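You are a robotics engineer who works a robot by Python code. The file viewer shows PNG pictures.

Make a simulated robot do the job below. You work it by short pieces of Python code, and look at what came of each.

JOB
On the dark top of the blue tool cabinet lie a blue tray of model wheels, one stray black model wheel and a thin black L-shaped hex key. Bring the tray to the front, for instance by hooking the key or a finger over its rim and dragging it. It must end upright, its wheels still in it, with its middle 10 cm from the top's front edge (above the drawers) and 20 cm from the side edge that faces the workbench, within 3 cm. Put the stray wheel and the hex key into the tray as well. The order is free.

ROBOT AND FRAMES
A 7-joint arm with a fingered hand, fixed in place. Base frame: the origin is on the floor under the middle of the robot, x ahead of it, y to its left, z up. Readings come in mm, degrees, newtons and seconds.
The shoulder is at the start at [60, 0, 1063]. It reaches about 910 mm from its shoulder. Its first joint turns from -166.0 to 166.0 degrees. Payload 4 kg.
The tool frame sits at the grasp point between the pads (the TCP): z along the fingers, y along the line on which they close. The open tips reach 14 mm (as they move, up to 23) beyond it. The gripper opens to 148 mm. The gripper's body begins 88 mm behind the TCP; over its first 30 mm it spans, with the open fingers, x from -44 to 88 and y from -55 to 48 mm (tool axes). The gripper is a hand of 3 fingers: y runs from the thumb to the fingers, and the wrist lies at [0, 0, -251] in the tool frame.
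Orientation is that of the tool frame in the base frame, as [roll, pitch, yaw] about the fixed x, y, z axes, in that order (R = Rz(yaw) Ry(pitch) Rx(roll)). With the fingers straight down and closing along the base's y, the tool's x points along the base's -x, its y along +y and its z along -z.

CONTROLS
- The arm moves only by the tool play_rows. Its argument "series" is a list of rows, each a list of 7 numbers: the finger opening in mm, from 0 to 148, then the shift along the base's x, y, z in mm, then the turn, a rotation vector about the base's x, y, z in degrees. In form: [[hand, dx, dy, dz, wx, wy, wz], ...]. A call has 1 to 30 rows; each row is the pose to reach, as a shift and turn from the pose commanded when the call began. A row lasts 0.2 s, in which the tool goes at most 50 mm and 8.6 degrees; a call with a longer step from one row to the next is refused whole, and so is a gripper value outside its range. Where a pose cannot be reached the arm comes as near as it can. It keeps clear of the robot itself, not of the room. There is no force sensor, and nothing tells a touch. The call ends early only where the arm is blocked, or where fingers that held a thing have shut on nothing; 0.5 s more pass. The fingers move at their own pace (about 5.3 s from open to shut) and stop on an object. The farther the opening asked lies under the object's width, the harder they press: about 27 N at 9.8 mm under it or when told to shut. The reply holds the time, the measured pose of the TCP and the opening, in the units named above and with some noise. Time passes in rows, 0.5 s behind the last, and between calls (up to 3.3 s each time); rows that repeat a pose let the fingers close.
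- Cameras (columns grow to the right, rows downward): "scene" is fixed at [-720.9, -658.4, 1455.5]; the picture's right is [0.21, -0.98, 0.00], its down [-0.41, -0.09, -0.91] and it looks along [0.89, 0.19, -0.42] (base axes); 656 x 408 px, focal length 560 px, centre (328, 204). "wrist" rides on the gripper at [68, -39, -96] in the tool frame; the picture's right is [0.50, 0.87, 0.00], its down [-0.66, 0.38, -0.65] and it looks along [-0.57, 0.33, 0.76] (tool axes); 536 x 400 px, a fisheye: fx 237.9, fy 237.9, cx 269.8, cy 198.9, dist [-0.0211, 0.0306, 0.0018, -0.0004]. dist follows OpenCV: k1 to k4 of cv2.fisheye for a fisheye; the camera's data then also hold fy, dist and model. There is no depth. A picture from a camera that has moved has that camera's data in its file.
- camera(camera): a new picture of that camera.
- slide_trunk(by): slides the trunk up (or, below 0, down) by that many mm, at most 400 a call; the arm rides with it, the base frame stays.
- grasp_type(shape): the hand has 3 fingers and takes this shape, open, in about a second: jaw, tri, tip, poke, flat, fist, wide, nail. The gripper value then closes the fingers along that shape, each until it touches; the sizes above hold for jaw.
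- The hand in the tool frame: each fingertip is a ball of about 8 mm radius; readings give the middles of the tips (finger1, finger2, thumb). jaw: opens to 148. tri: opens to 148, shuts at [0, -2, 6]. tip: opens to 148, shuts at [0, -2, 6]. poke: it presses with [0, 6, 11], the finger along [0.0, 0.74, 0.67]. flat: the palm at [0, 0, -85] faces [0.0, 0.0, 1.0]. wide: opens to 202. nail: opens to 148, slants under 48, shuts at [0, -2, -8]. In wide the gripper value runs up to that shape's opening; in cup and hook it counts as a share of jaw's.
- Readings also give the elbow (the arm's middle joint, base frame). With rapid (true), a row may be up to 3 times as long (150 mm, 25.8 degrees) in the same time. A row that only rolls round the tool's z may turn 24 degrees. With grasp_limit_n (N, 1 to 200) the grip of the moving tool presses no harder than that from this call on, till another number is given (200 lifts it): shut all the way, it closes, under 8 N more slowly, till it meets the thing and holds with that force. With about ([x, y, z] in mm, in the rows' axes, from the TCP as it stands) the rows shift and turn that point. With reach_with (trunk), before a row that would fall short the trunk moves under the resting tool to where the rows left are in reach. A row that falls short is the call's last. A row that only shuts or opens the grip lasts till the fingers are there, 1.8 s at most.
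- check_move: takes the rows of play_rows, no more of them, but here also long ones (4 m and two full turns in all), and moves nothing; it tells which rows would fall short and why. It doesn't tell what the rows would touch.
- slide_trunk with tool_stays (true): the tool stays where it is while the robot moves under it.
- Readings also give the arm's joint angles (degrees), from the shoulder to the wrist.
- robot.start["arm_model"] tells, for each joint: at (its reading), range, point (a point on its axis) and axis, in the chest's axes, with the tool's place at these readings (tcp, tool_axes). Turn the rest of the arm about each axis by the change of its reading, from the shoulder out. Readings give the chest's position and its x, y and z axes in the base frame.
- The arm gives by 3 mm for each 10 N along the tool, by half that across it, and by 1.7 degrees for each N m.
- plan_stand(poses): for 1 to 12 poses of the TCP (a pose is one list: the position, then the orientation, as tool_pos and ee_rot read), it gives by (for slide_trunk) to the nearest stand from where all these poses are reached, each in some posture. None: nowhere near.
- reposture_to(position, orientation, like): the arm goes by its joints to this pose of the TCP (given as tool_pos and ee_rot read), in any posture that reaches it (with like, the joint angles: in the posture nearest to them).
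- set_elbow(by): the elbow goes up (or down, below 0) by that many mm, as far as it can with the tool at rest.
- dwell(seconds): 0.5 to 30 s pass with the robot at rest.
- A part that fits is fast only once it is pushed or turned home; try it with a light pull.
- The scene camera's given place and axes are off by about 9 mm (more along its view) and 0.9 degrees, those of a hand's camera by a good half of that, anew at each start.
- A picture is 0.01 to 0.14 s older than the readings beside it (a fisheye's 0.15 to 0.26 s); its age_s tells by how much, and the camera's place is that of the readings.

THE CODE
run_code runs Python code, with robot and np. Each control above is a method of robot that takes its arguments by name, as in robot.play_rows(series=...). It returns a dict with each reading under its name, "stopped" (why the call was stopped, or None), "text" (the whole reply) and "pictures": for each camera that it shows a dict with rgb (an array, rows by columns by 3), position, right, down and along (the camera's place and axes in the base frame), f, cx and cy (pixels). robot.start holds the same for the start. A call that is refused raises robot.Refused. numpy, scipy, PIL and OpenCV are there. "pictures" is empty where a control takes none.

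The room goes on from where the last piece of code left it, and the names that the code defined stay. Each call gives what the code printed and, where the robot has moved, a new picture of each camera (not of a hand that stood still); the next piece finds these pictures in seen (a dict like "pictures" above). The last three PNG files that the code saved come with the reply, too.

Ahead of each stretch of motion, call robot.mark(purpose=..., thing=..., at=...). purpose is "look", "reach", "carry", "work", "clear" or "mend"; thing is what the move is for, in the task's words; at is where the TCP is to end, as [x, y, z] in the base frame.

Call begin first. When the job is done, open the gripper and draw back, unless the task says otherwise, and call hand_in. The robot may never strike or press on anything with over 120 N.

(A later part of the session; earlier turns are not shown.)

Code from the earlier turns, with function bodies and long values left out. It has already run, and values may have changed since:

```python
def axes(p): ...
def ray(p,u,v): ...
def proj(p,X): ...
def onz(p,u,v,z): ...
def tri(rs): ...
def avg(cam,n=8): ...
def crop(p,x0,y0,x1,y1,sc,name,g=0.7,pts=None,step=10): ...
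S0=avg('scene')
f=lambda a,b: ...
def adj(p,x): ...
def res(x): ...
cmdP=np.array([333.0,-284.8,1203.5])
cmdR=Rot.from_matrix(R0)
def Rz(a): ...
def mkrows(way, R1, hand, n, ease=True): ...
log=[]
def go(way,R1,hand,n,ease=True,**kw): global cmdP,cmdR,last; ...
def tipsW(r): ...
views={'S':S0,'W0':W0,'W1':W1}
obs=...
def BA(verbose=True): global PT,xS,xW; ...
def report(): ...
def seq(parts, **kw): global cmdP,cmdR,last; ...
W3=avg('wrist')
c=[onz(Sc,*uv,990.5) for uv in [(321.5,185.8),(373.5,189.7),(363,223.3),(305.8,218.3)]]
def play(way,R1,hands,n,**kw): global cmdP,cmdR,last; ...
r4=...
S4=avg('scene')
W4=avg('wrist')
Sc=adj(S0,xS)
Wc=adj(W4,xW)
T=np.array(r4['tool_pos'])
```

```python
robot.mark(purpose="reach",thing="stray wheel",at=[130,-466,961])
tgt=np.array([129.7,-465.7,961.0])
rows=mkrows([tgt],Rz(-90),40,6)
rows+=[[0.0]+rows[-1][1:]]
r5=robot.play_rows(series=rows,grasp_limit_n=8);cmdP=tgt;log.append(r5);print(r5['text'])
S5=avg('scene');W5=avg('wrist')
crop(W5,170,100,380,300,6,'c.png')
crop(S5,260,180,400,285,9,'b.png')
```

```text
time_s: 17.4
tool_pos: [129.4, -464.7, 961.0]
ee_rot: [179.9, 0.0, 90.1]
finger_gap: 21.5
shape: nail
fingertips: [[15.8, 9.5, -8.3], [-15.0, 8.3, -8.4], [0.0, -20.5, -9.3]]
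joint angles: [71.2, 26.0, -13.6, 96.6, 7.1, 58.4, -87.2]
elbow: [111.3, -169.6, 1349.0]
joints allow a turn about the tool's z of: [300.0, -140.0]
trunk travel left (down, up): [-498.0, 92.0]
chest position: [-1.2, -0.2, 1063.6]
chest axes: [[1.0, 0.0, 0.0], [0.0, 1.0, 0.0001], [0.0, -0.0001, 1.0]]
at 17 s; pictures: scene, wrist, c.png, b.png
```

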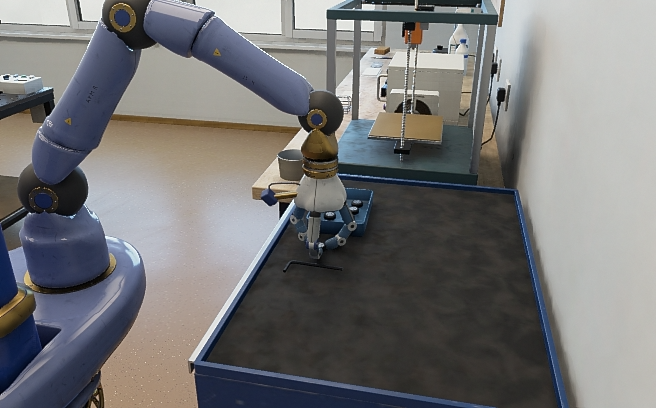

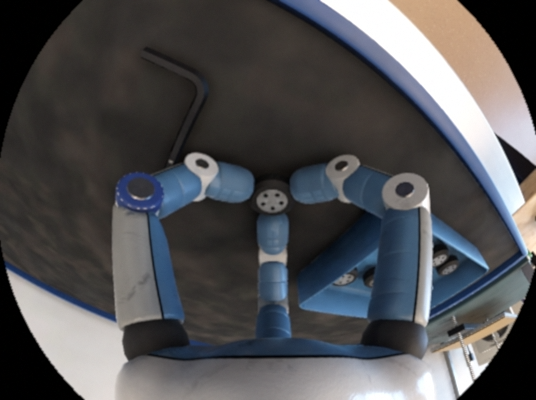

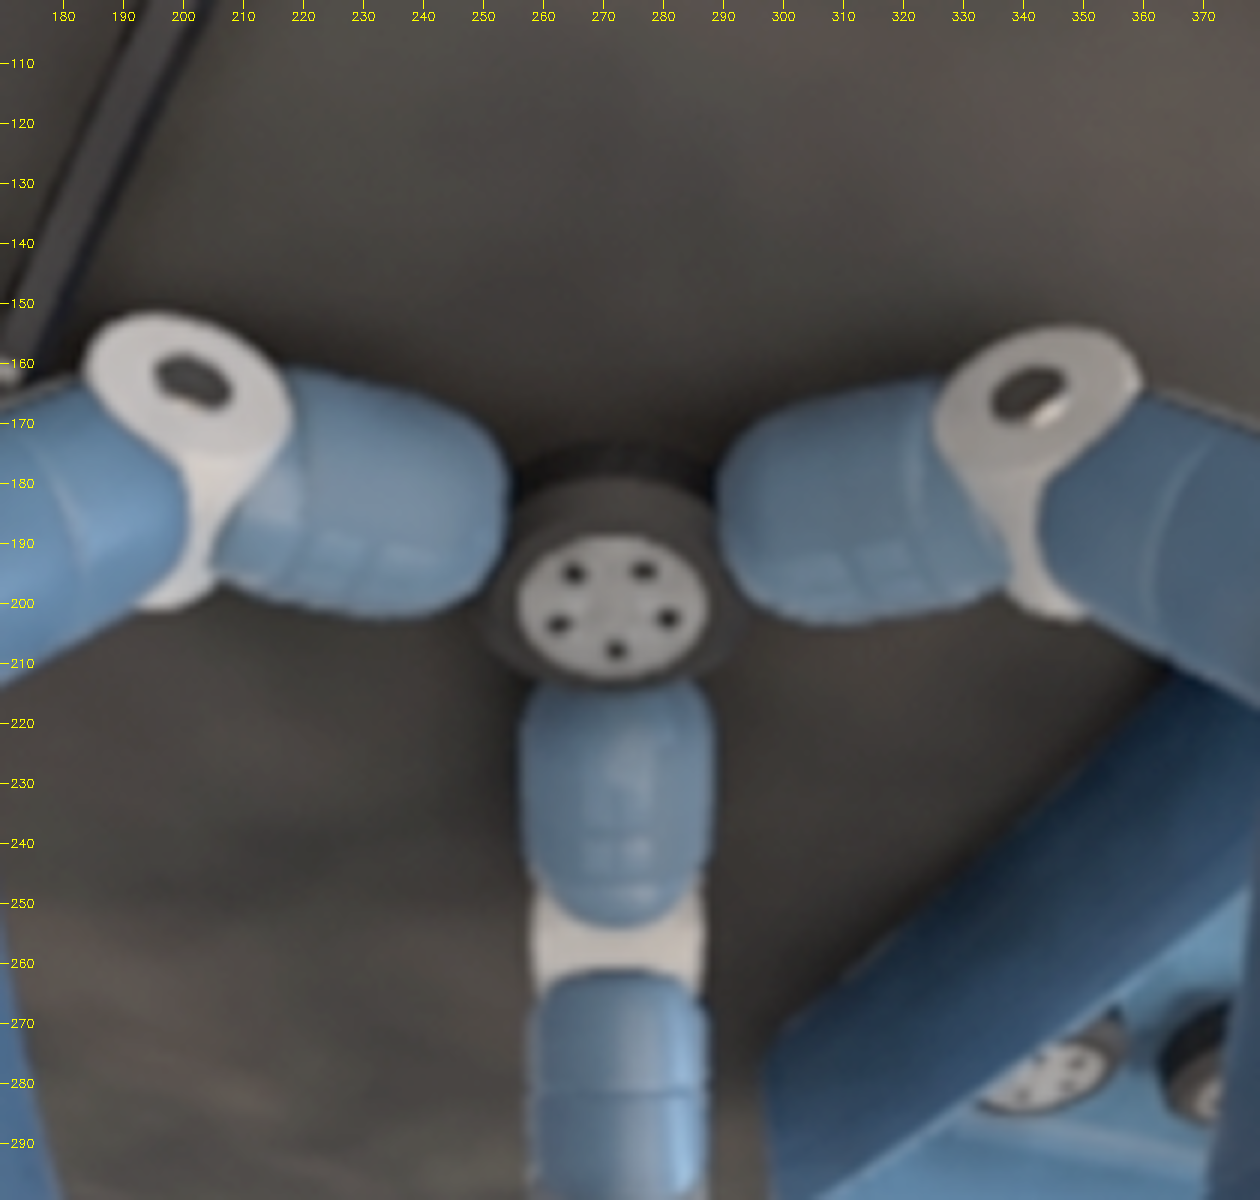

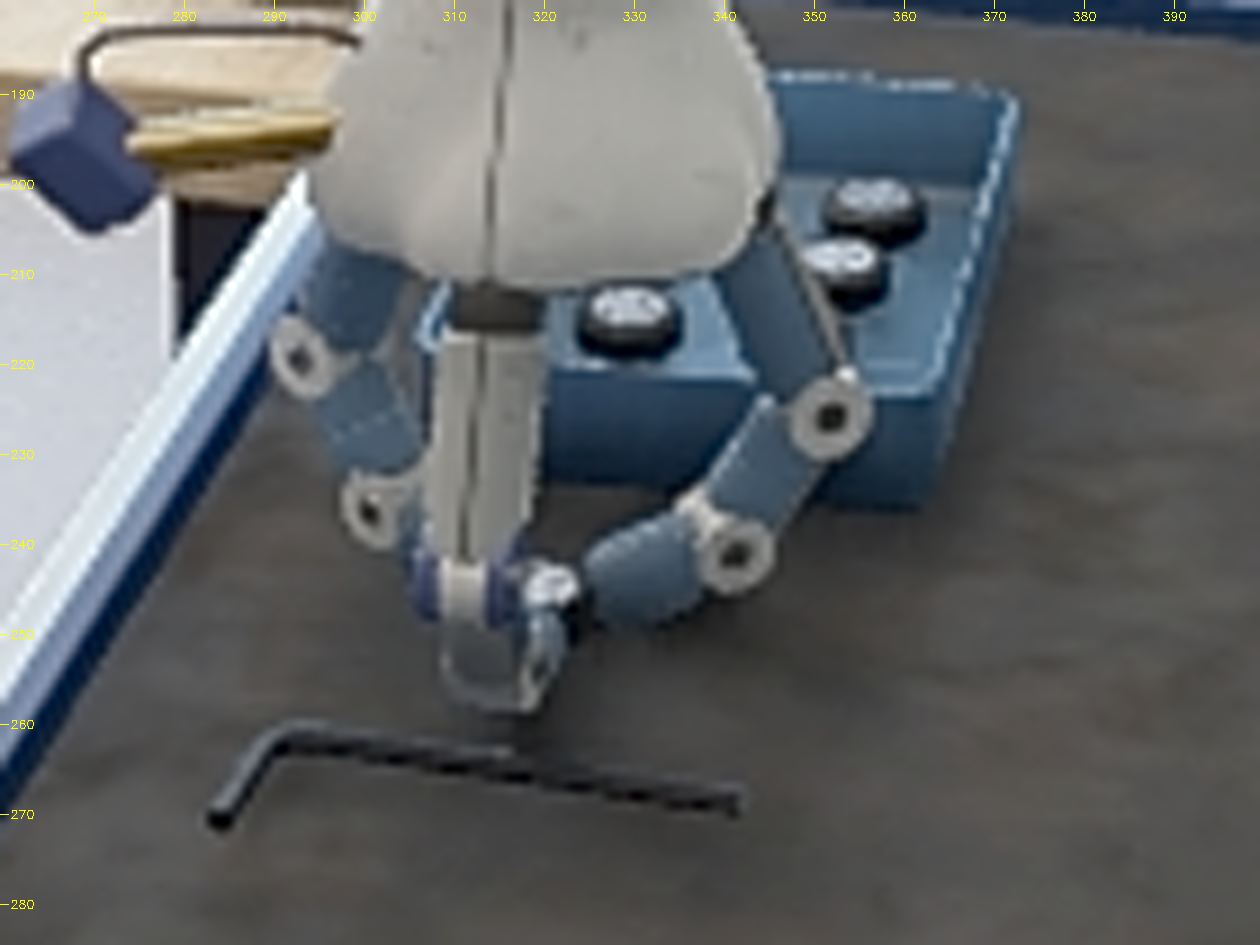

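```python
robot.mark(purpose="carry",thing="stray wheel",at=[299,-475,977])
r6=play([[130,-466,980],[143,-467,1003],[200,-470,1013],[280,-474,1008],[297,-475,994],[299,-475,977]],Rz(-90),0,21)
S6=avg('scene');W6=avg('wrist')
crop(W6,120,100,400,330,6,'c.png')
crop(S6,280,150,400,250,10,'b.png')
```

```text
time_s: 22.0
tool_pos: [298.6, -476.3, 977.3]
ee_rot: [179.9, -0.1, 90.1]
finger_gap: 21.3
shape: nail
fingertips: [[15.0, 8.3, -9.0], [-15.3, 7.5, -8.2], [0.0, -20.5, -9.3]]
joint angles: [56.9, 34.8, -10.0, 78.4, 6.3, 67.4, -67.7]
elbow: [176.4, -191.3, 1319.5]
joints allow a turn about the tool's z of: [270.0, -140.0]
trunk travel left (down, up): [-498.0, 92.0]
chest position: [-1.2, -0.2, 1063.6]
chest axes: [[1.0, 0.0, 0.0], [0.0, 1.0, 0.0], [0.0, 0.0, 1.0]]
at 22 s; pictures: scene, wrist, c.png, b.png
```

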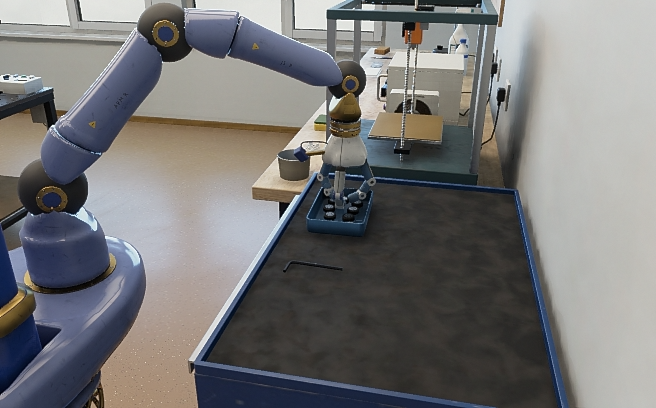

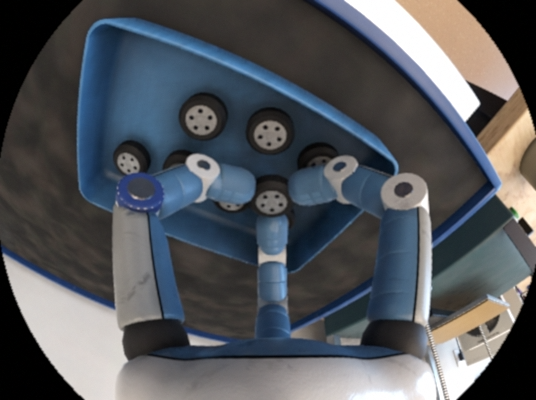

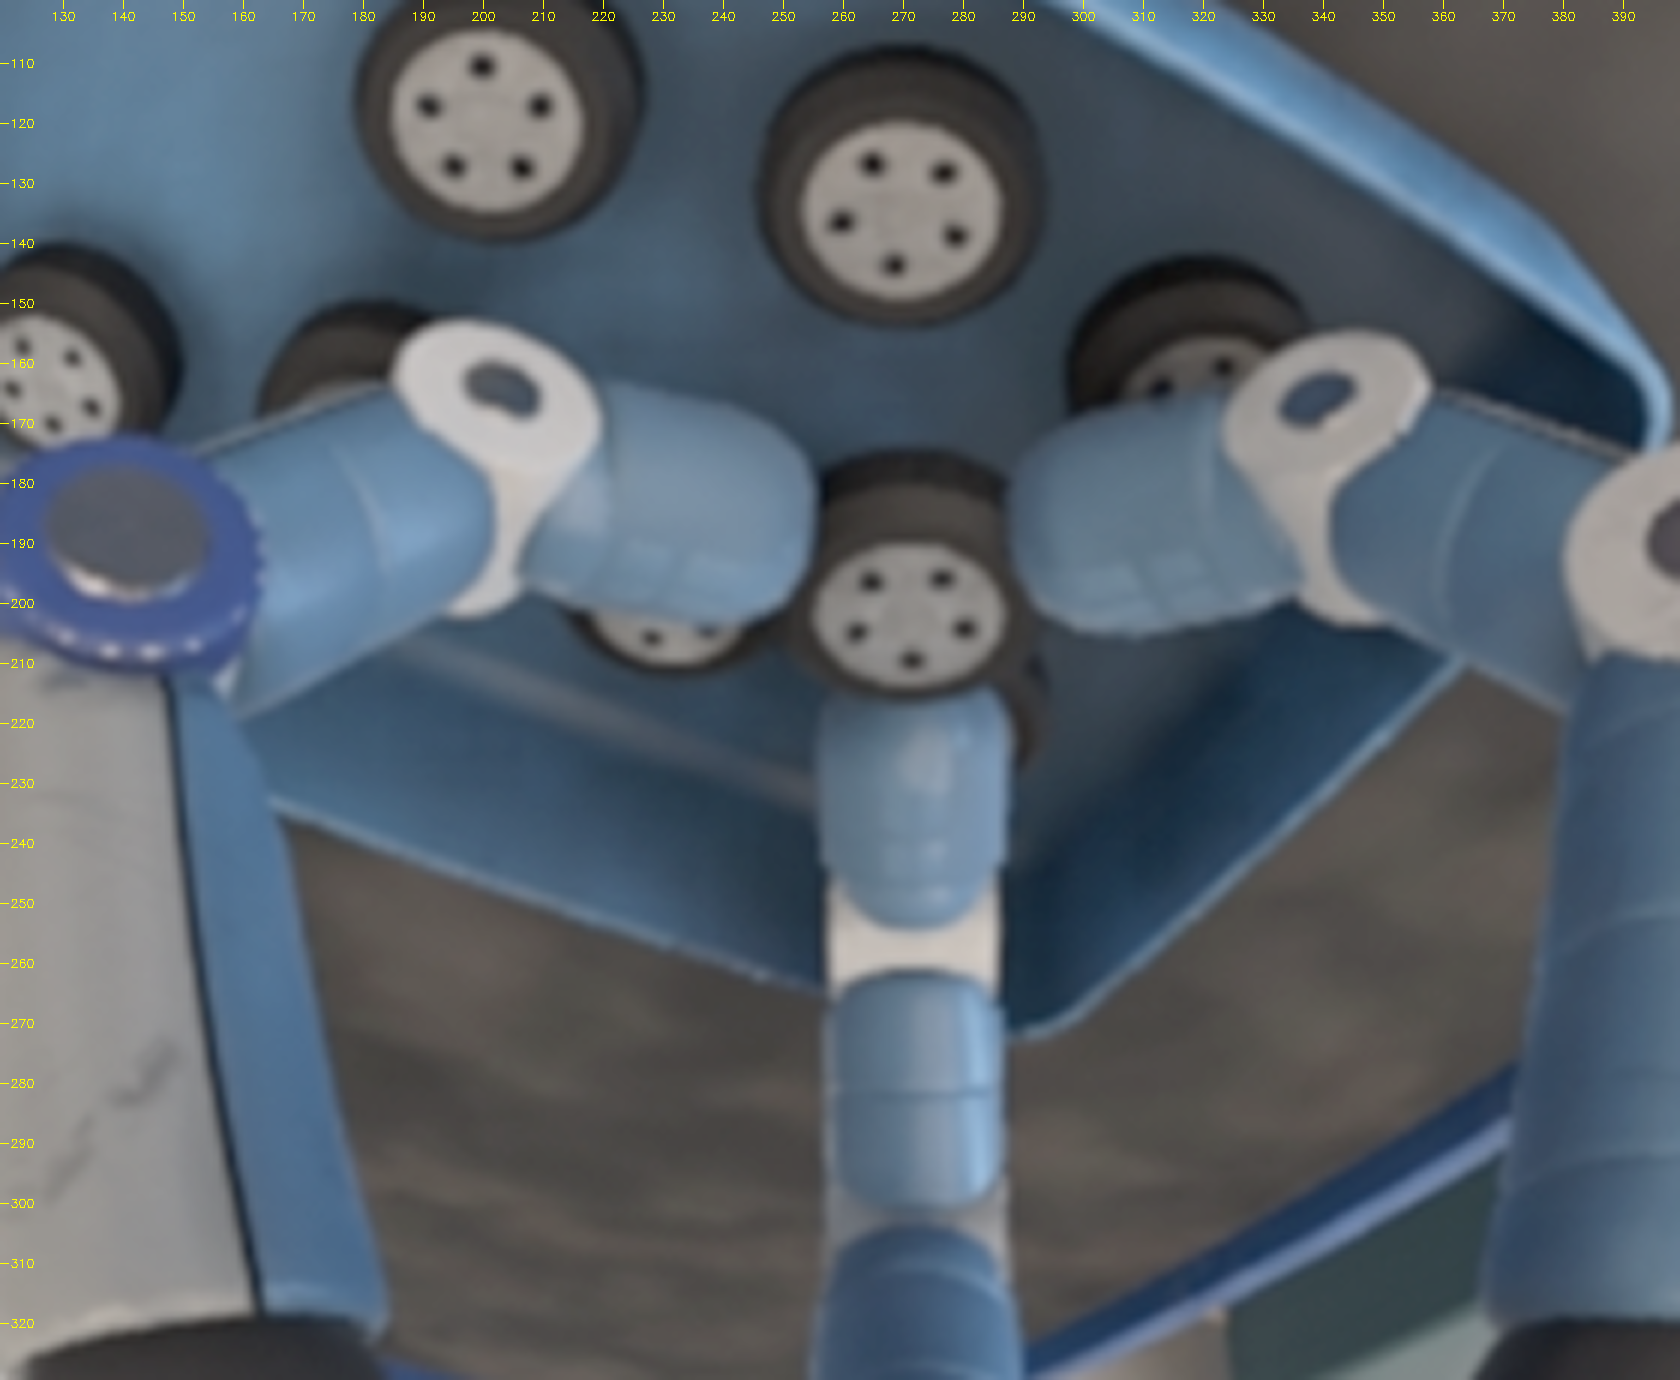

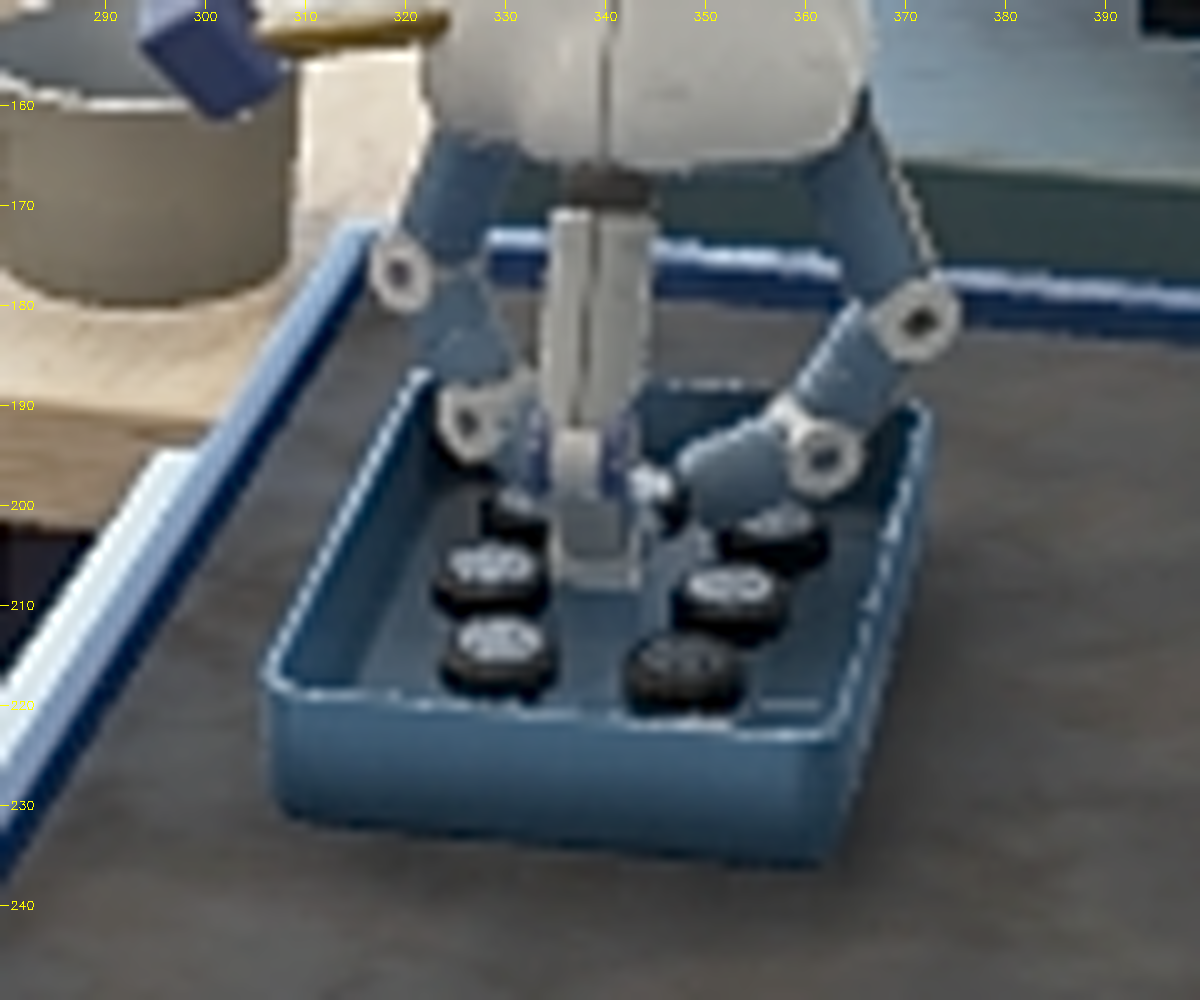

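```python
robot.mark(purpose="clear",thing="stray wheel",at=[300,-474,975])
d=[1.0,1.0,-2.0,0,0,0]
r=robot.play_rows(series=[[0]+d,[30]+d]);cmdP=cmdP+d[:3];print(r['finger_gap'],r['tool_pos'],r['fingertips'])
p=robot.camera(camera='wrist')['pictures']['wrist'];crop(p,120,100,400,330,3,'d.png')
if r['finger_gap']>26:
    robot.mark(purpose="reach",thing="hex key",at=[77,-460,960])
    r7=play([[299,-474,993],[280,-473,1009],[200,-468,1014],[110,-462,1004],[81,-460.5,992],[77.5,-460.5,980]],Rz(-92),30,17)
S7=avg('scene');W7=avg('wrist')
crop(W7,0,0,536,400,3,'a.png',step=20)
crop(S7,250,170,400,290,8,'b.png')
```

```text
29.6 [300.6, -475.5, 974.7] [[19.7, 10.9, -8.2], [-19.5, 10.7, -7.9], [0.8, -23.2, -8.6]]
time_s: 27.3
tool_pos: [79.0, -460.8, 980.3]
ee_rot: [-180.0, -0.2, 88.1]
finger_gap: 30.1
shape: nail
fingertips: [[19.7, 10.9, -8.2], [-19.5, 10.7, -7.9], [-0.3, -23.2, -8.2]]
joint angles: [75.4, 23.4, -15.8, 97.0, 7.1, 60.9, -91.7]
elbow: [92.9, -164.4, 1360.8]
joints allow a turn about the tool's z of: [300.0, -90.0]
trunk travel left (down, up): [-498.0, 92.0]
chest position: [-1.2, -0.1, 1063.6]
chest axes: [[1.0, 0.0, 0.0], [0.0, 1.0, -0.0001], [0.0, 0.0001, 1.0]]
at 27 s; pictures: scene, wrist, d.png, a.png, b.png
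```

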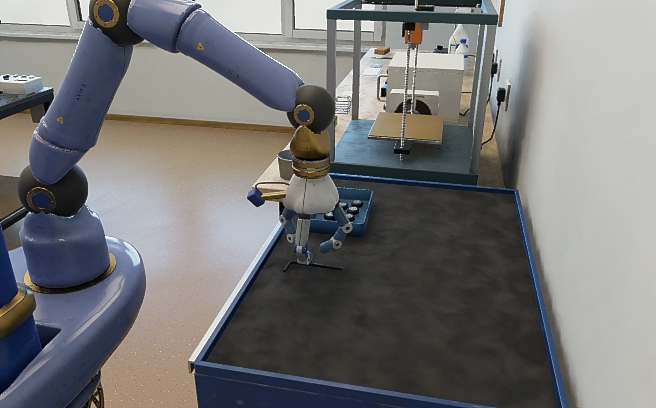

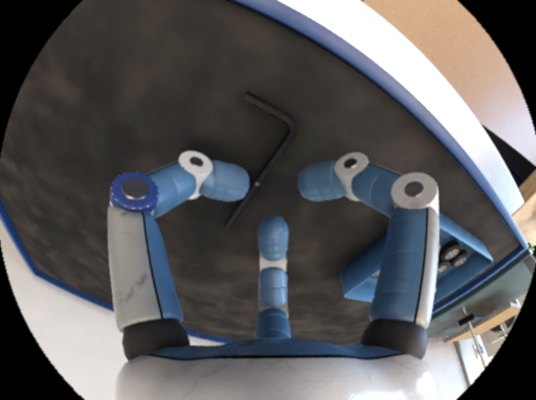

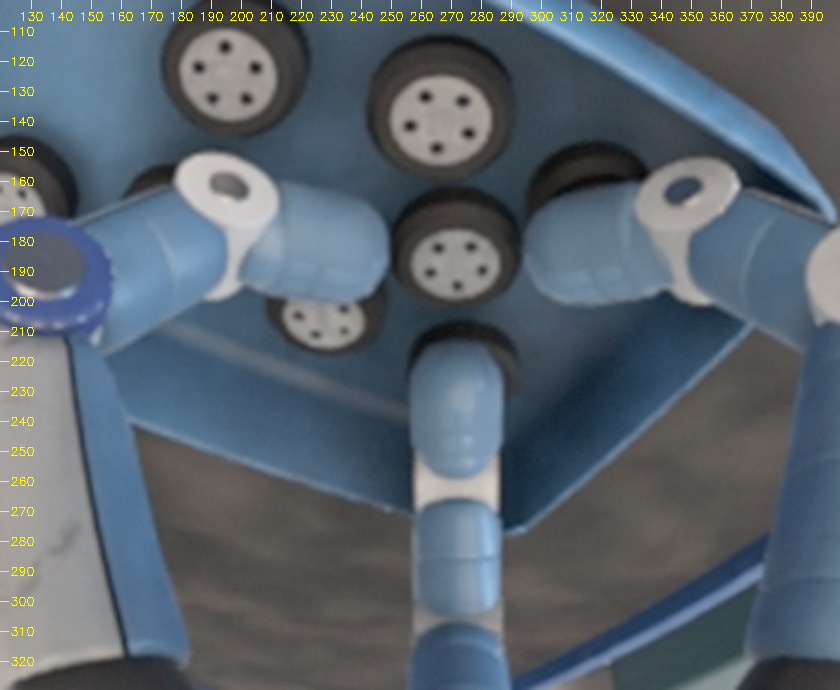

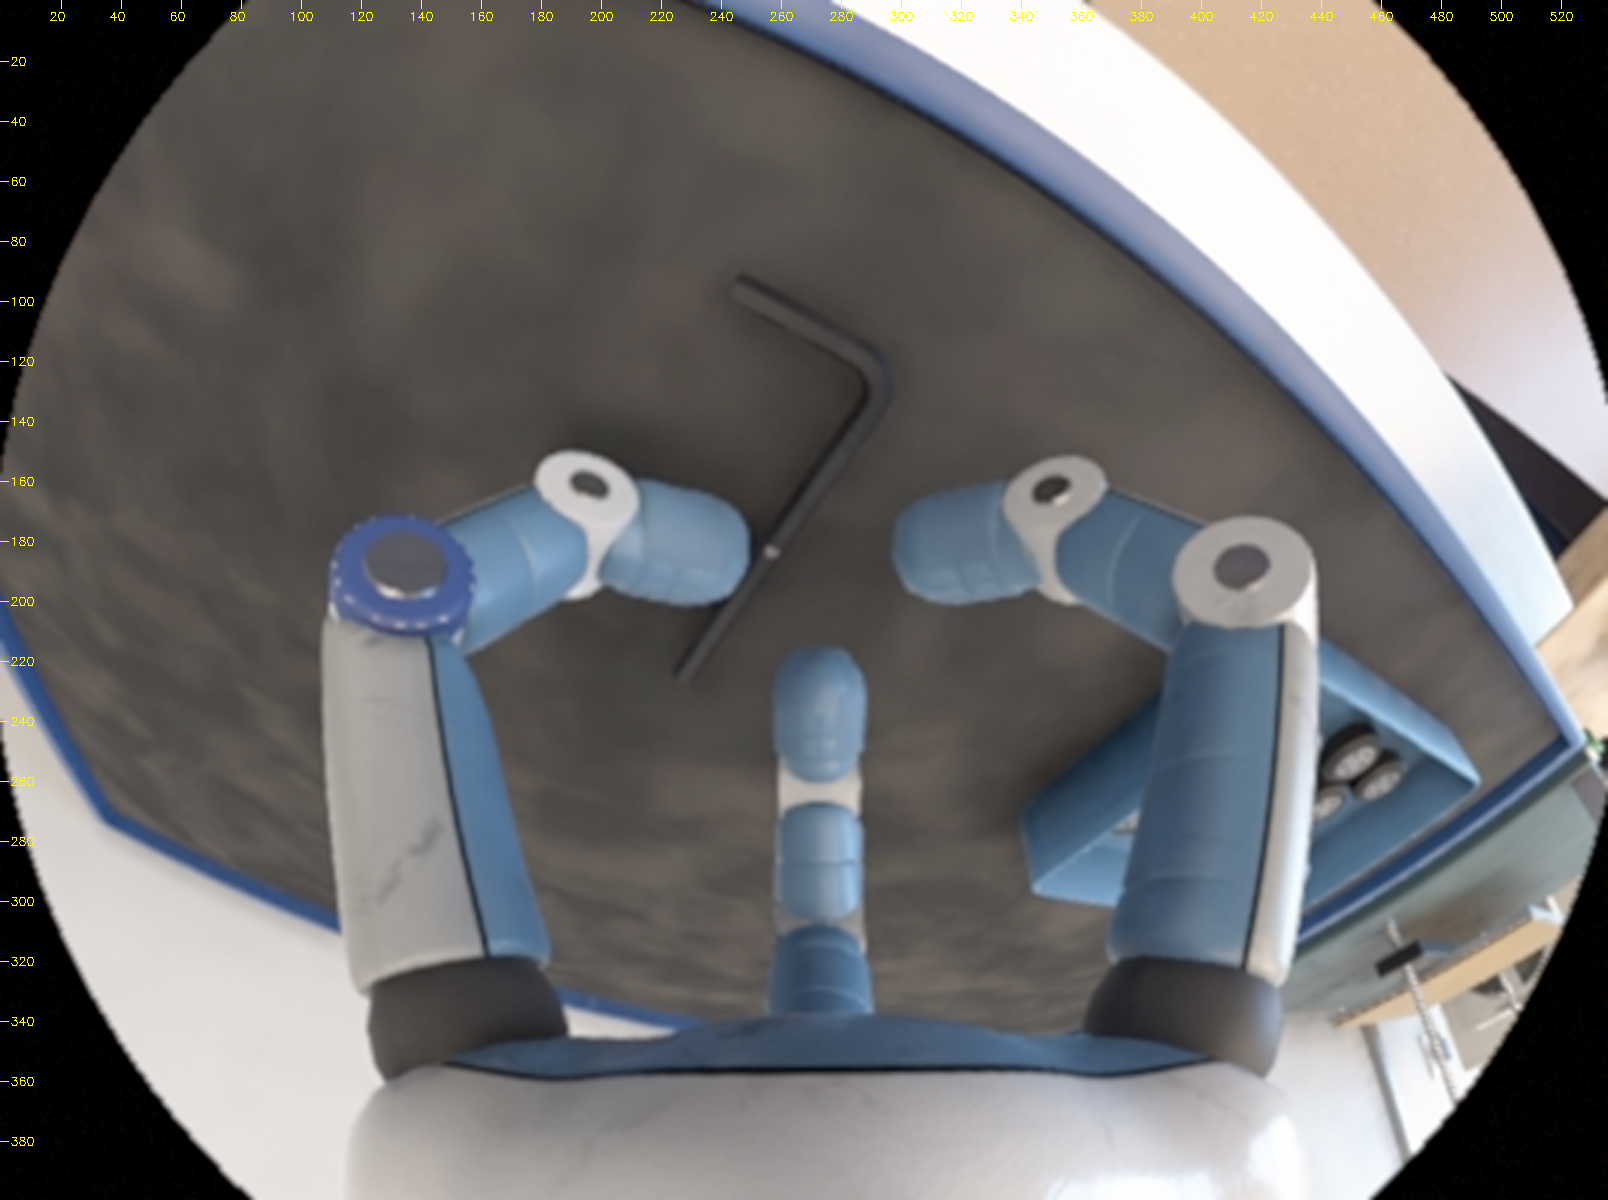

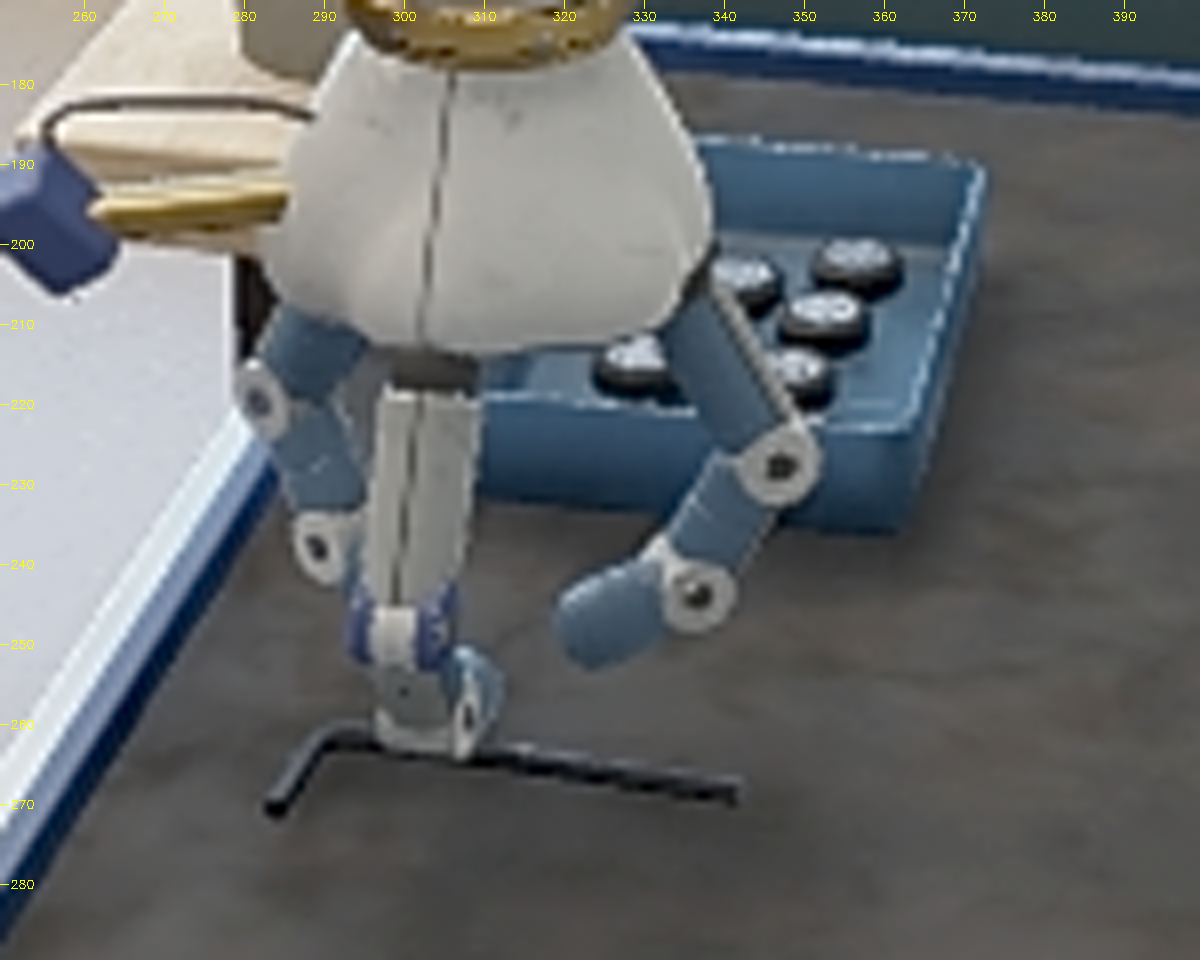

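```python
views['W7']=W7;views['W6']=W6;views['W5']=W5
obs['kdot']['W7']=(256.8,183.4);obs['kend']['W7']=(226.2,226.5);obs['kshort']['W7']=(245,94.5)
obs['F3']['W6']=(200.6,119.8)
BA(False)
Wc=adj(W7,xW)
for z in (963,965): print([onz(Wc,*uv,z) for uv in [(256.8,183.4),(226.2,226.5),(287,141.5),(245,94.5)]])
crop(W7,210,80,310,240,8,'a.png',g=.55)
```

```text
[2.18, -3.65, -0.89, -0.54, 0.16, -0.43] [-0.62, -0.09, -7.32, -0.24, -0.36, -0.22] 72.88833457286796
cin_top [ 465.3 -382.4  965.2] [1.7 0.9 1.5] {'S': [-0.0, 0.5], 'W0': [0.2, -0.1], 'W1': [-0.1, -1.1], 'W2': [0.4, 2.2]}
cin_bot [ 464.1 -383.   955.5] [3.1 1.1 2.3] {'S': [0.5, 0.7], 'W1': [-0.1, -1.6], 'W2': [1.0, 1.1]}
b_top [ 554.3 -185.4  876.1] [3.2 1.6 2.6] {'S': [-0.3, -0.0], 'W0': [-0.3, 0.2], 'W1': [-0.0, -0.5], 'W3': [-0.3, 0.4]}
b_bot [ 555.1 -185.1  842. ] [3.4 1.7 3. ] {'S': [0.2, -0.3], 'W0': [0.2, 0.6], 'W1': [0.5, -0.6], 'W3': [-1.2, 0.1]}
p_bot [ 585.7 -376.   892.2] [3.6 1.3 3.1] {'W0': [0.0, 0.1], 'W1': [1.1, -0.2], 'W3': [-1.1, 0.0]}
p_top [ 582.5 -375.2  952.9] [2.7 1.  1.8] {'S': [-0.1, -0.3], 'W0': [0.1, 0.5], 'W1': [0.5, -0.5], 'W3': [-1.8, -0.0]}
handle [ 424.2 -340.1  925.9] [1.7 0.9 2. ] {'S': [0.4, 0.0], 'W0': [0.0, -0.0], 'W1': [0.2, -0.4]}
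wheel [ 130.  -465.3  969.5] [0.6 0.7 0.8] {'S': [0.2, 0.3], 'W1': [-1.3, 0.9], 'W3': [-0.4, -1.2], 'W4': [1.2, 0.3]}
f1 [ 276.9 -604.7  974.1] [1.  0.9 1.2] {'S': [0.0, 0.2], 'W1': [-0.4, -0.2], 'W2': [0.4, 0.2]}
f2 [ 243.3 -601.   973.9] [0.8 0.9 1.2] {'S': [-0.2, 0.4], 'W1': [-0.6, 0.3], 'W2': [0.4, 0.1]}
r1 [ 277.2 -654.   974.3] [1.3 1.1 1.3] {'S': [-0.1, 0.2], 'W1': [0.0, 0.3]}
r2 [ 243.4 -649.6  974.3] [0.9 1.  1.1] {'S': [-0.3, 0.4], 'W1': [-0.1, 0.6], 'W2': [0.1, 0.1]}
r3 [ 209.9 -645.6  974.2] [0.8 0.9 1.1] {'S': [-0.1, 0.1], 'W1': [-0.1, 0.2], 'W2': [0.1, 0.0]}
kend [  72.3 -519.2  962.5] [0.7 0.7 0.8] {'S': [1.1, -0.1], 'W1': [-0.3, 1.7], 'W2': [-1.1, -0.4], 'W3': [-0.0, -1.3], 'W7': [1.9, -0.5]}
f3 [ 209.5 -609.   974.6] [0.8 0.9 1.1] {'S': [-0.1, 0.1], 'W2': [-0.0, 0.1]}
rin_top [ 465.2 -825.   966.7] [2.6 1.7 1.9] {'S': [-0.1, 0.4], 'W2': [0.2, 0.8]}
kdot [  73.  -471.1  965.5] [0.6 0.6 0.8] {'S': [-0.0, 0.1], 'W1': [-1.2, 1.0], 'W3': [-0.5, -0.7], 'W4': [1.4, 0.1], 'W7': [-0.2, -0.0]}
F1 [ 317.8 -451.7  974.7] [1.1 1.  1.1] {'S': [0.2, -0.4], 'W3': [-0.1, -0.4]}
F3 [ 249.5 -456.6  974.8] [0.6 0.7 1. ] {'S': [-0.3, -0.5], 'W3': [0.1, -1.2], 'W6': [-0.2, 0.6]}
R2 [ 284.9 -498.   974.6] [0.9 1.  1. ] {'S': [0.1, -0.2], 'W3': [-0.0, -0.2]}
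R3 [ 250.6 -495.6  973.6] [0.8 0.8 0.9] {'S': [0.4, 0.1], 'W3': [-0.3, -0.8], 'W4': [0.7, 0.7]}
R4 [ 217.3 -506.   972.6] [0.8 1.1 1.1] {'W3': [0.0, -0.7], 'W4': [0.0, 0.7]}
kshort [  42.6 -424.4  964.4] [0.6 0.6 1. ] {'S': [-0.4, -0.4], 'W4': [1.1, 0.1], 'W7': [-1.1, 0.1]}
[array([  73.8, -472.8,  963. ]), array([  71.1, -520. ,  963. ]), array([  75.6, -438.3,  963. ]), array([  43.1, -424.5,  963. ])]
[array([  73.2, -471.4,  965. ]), array([  70.6, -517.8,  965. ]), array([  75. , -437.5,  965. ]), array([  43. , -423.9,  965. ])]
at 27 s; pictures: a.png
```

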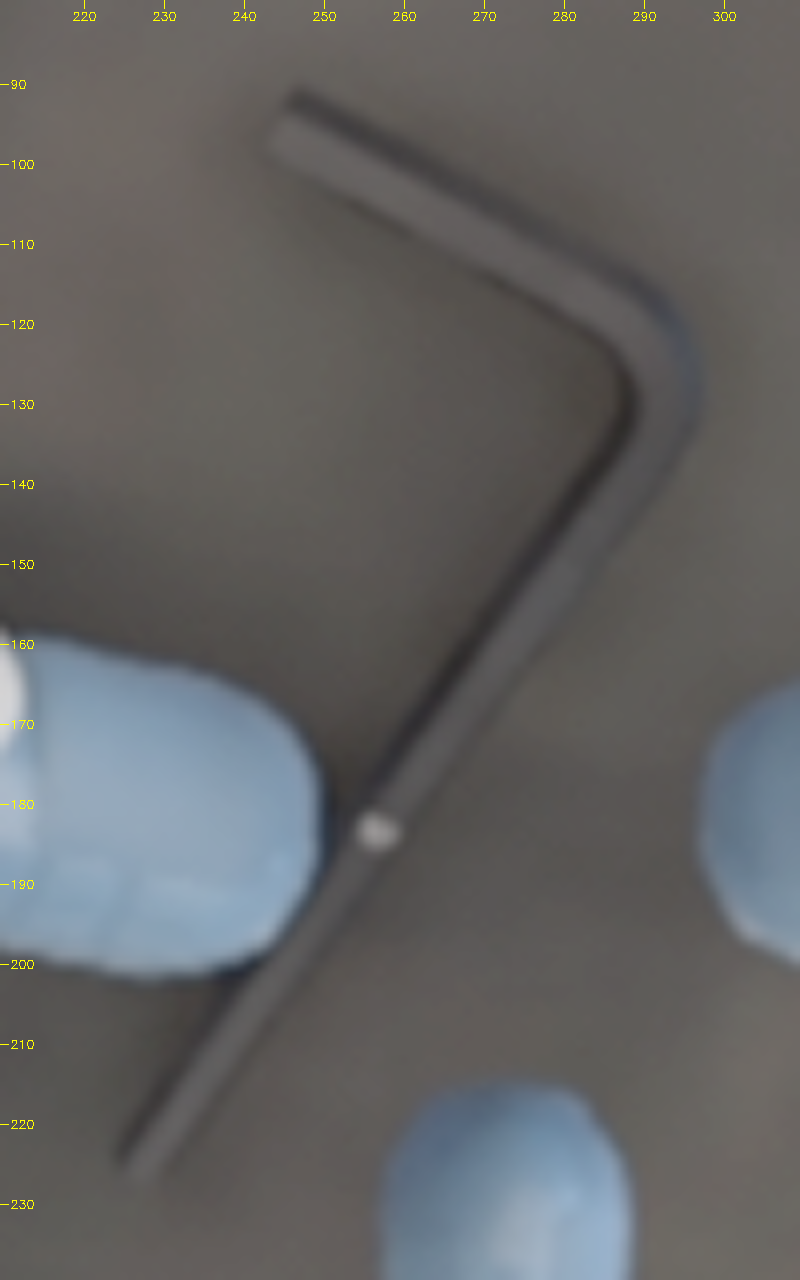

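```python
robot.mark(purpose="reach",thing="hex key",at=[77,-460,959])
tgt=np.array([77.0,-460.0,958.6])
rows=mkrows([tgt],Rz(-92.5),30,5)
rows+=[[0.0]+rows[-1][1:]]
r8=robot.play_rows(series=rows,grasp_limit_n=5);cmdP=tgt;cmdR=Rz(-92.5);log.append(r8);print(r8['text'])
S8=avg('scene');W8=avg('wrist')
crop(W8,170,90,380,290,6,'c.png',g=.6)
crop(S8,250,200,370,295,10,'b.png')
```

```text
time_s: 30.4
tool_pos: [77.1, -460.4, 959.9]
ee_rot: [-179.9, -0.2, 87.7]
finger_gap: 3.4
shape: nail
fingertips: [[6.7, 4.9, -8.6], [-7.5, 4.2, -8.0], [0.7, -10.7, -8.5]]
joint angles: [75.7, 24.8, -15.7, 98.9, 7.7, 57.6, -91.8]
elbow: [90.8, -169.9, 1352.4]
joints allow a turn about the tool's z of: [300.0, -90.0]
trunk travel left (down, up): [-498.0, 92.0]
chest position: [-1.2, -0.0, 1063.6]
chest axes: [[1.0, 0.0, 0.0], [0.0, 1.0, -0.0001], [0.0, 0.0001, 1.0]]
at 30 s; pictures: scene, wrist, c.png, b.png
```

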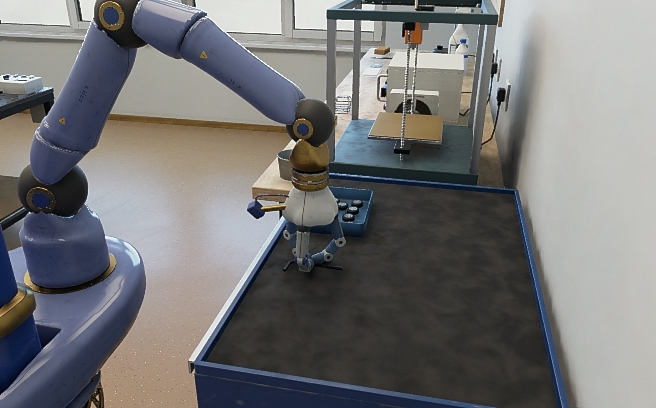

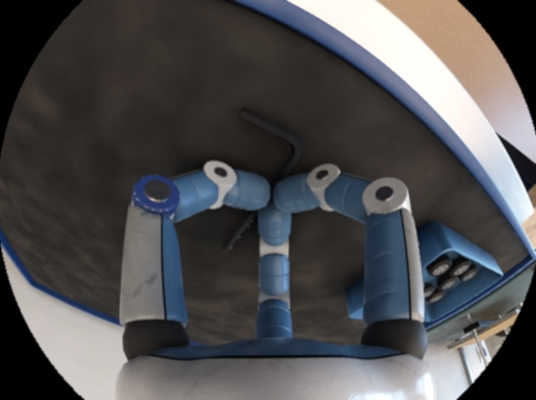

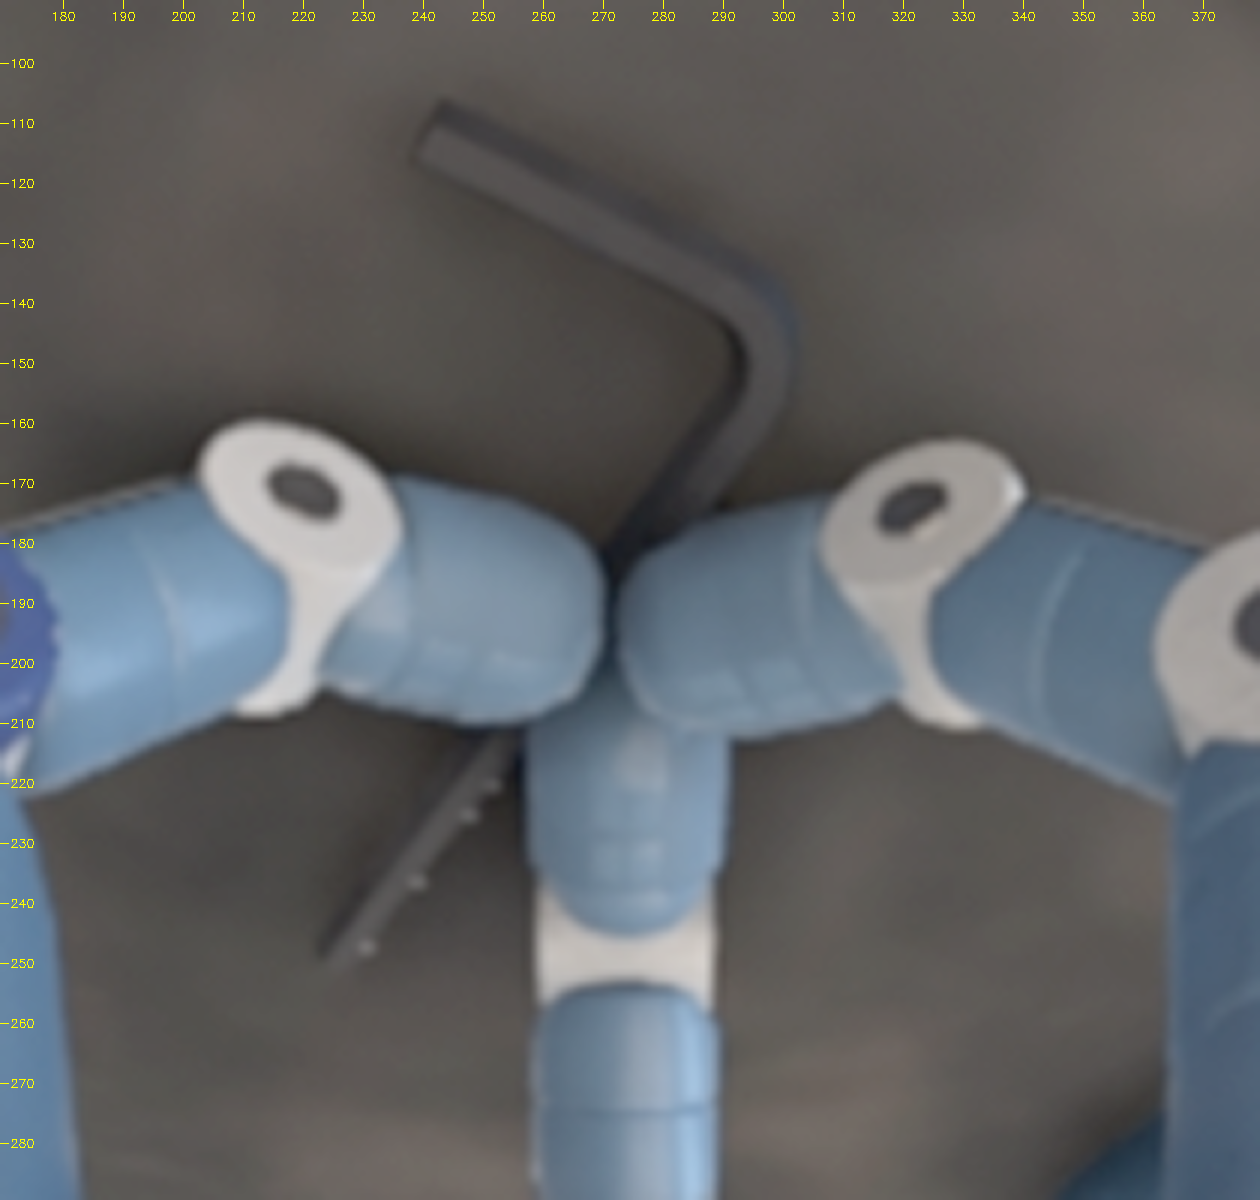

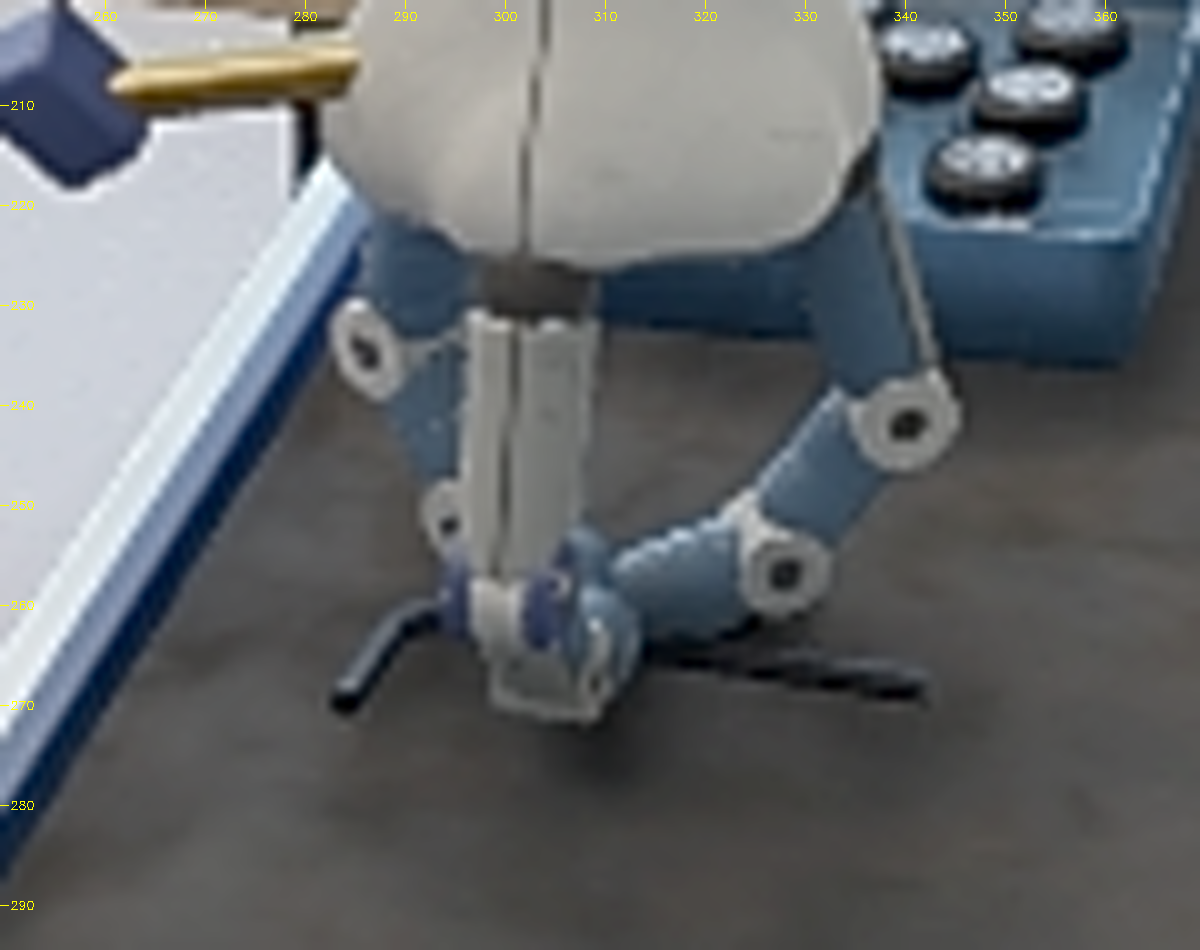

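```python
robot.mark(purpose="carry",thing="hex key",at=[77,-460,985])
r9=play([[77,-460,985]],Rz(-92.5),0,5)
S9=avg('scene');W9=avg('wrist')
crop(W9,170,90,380,290,6,'c.png',g=.6)
crop(S9,250,190,370,295,10,'b.png')
```

```text
time_s: 31.7
tool_pos: [77.5, -460.4, 985.9]
ee_rot: [-179.9, -0.2, 87.7]
finger_gap: 3.2
shape: nail
fingertips: [[6.7, 4.9, -8.6], [-7.5, 4.2, -8.0], [0.7, -10.7, -8.5]]
joint angles: [75.3, 22.9, -16.0, 96.8, 7.0, 61.5, -91.2]
elbow: [90.7, -157.5, 1359.5]
joints allow a turn about the tool's z of: [300.0, -90.0]
trunk travel left (down, up): [-498.0, 92.0]
chest position: [-1.2, -0.1, 1063.6]
chest axes: [[1.0, 0.0, 0.0], [0.0, 1.0, 0.0], [0.0, 0.0, 1.0]]
at 32 s; pictures: scene, wrist, c.png, b.png
```

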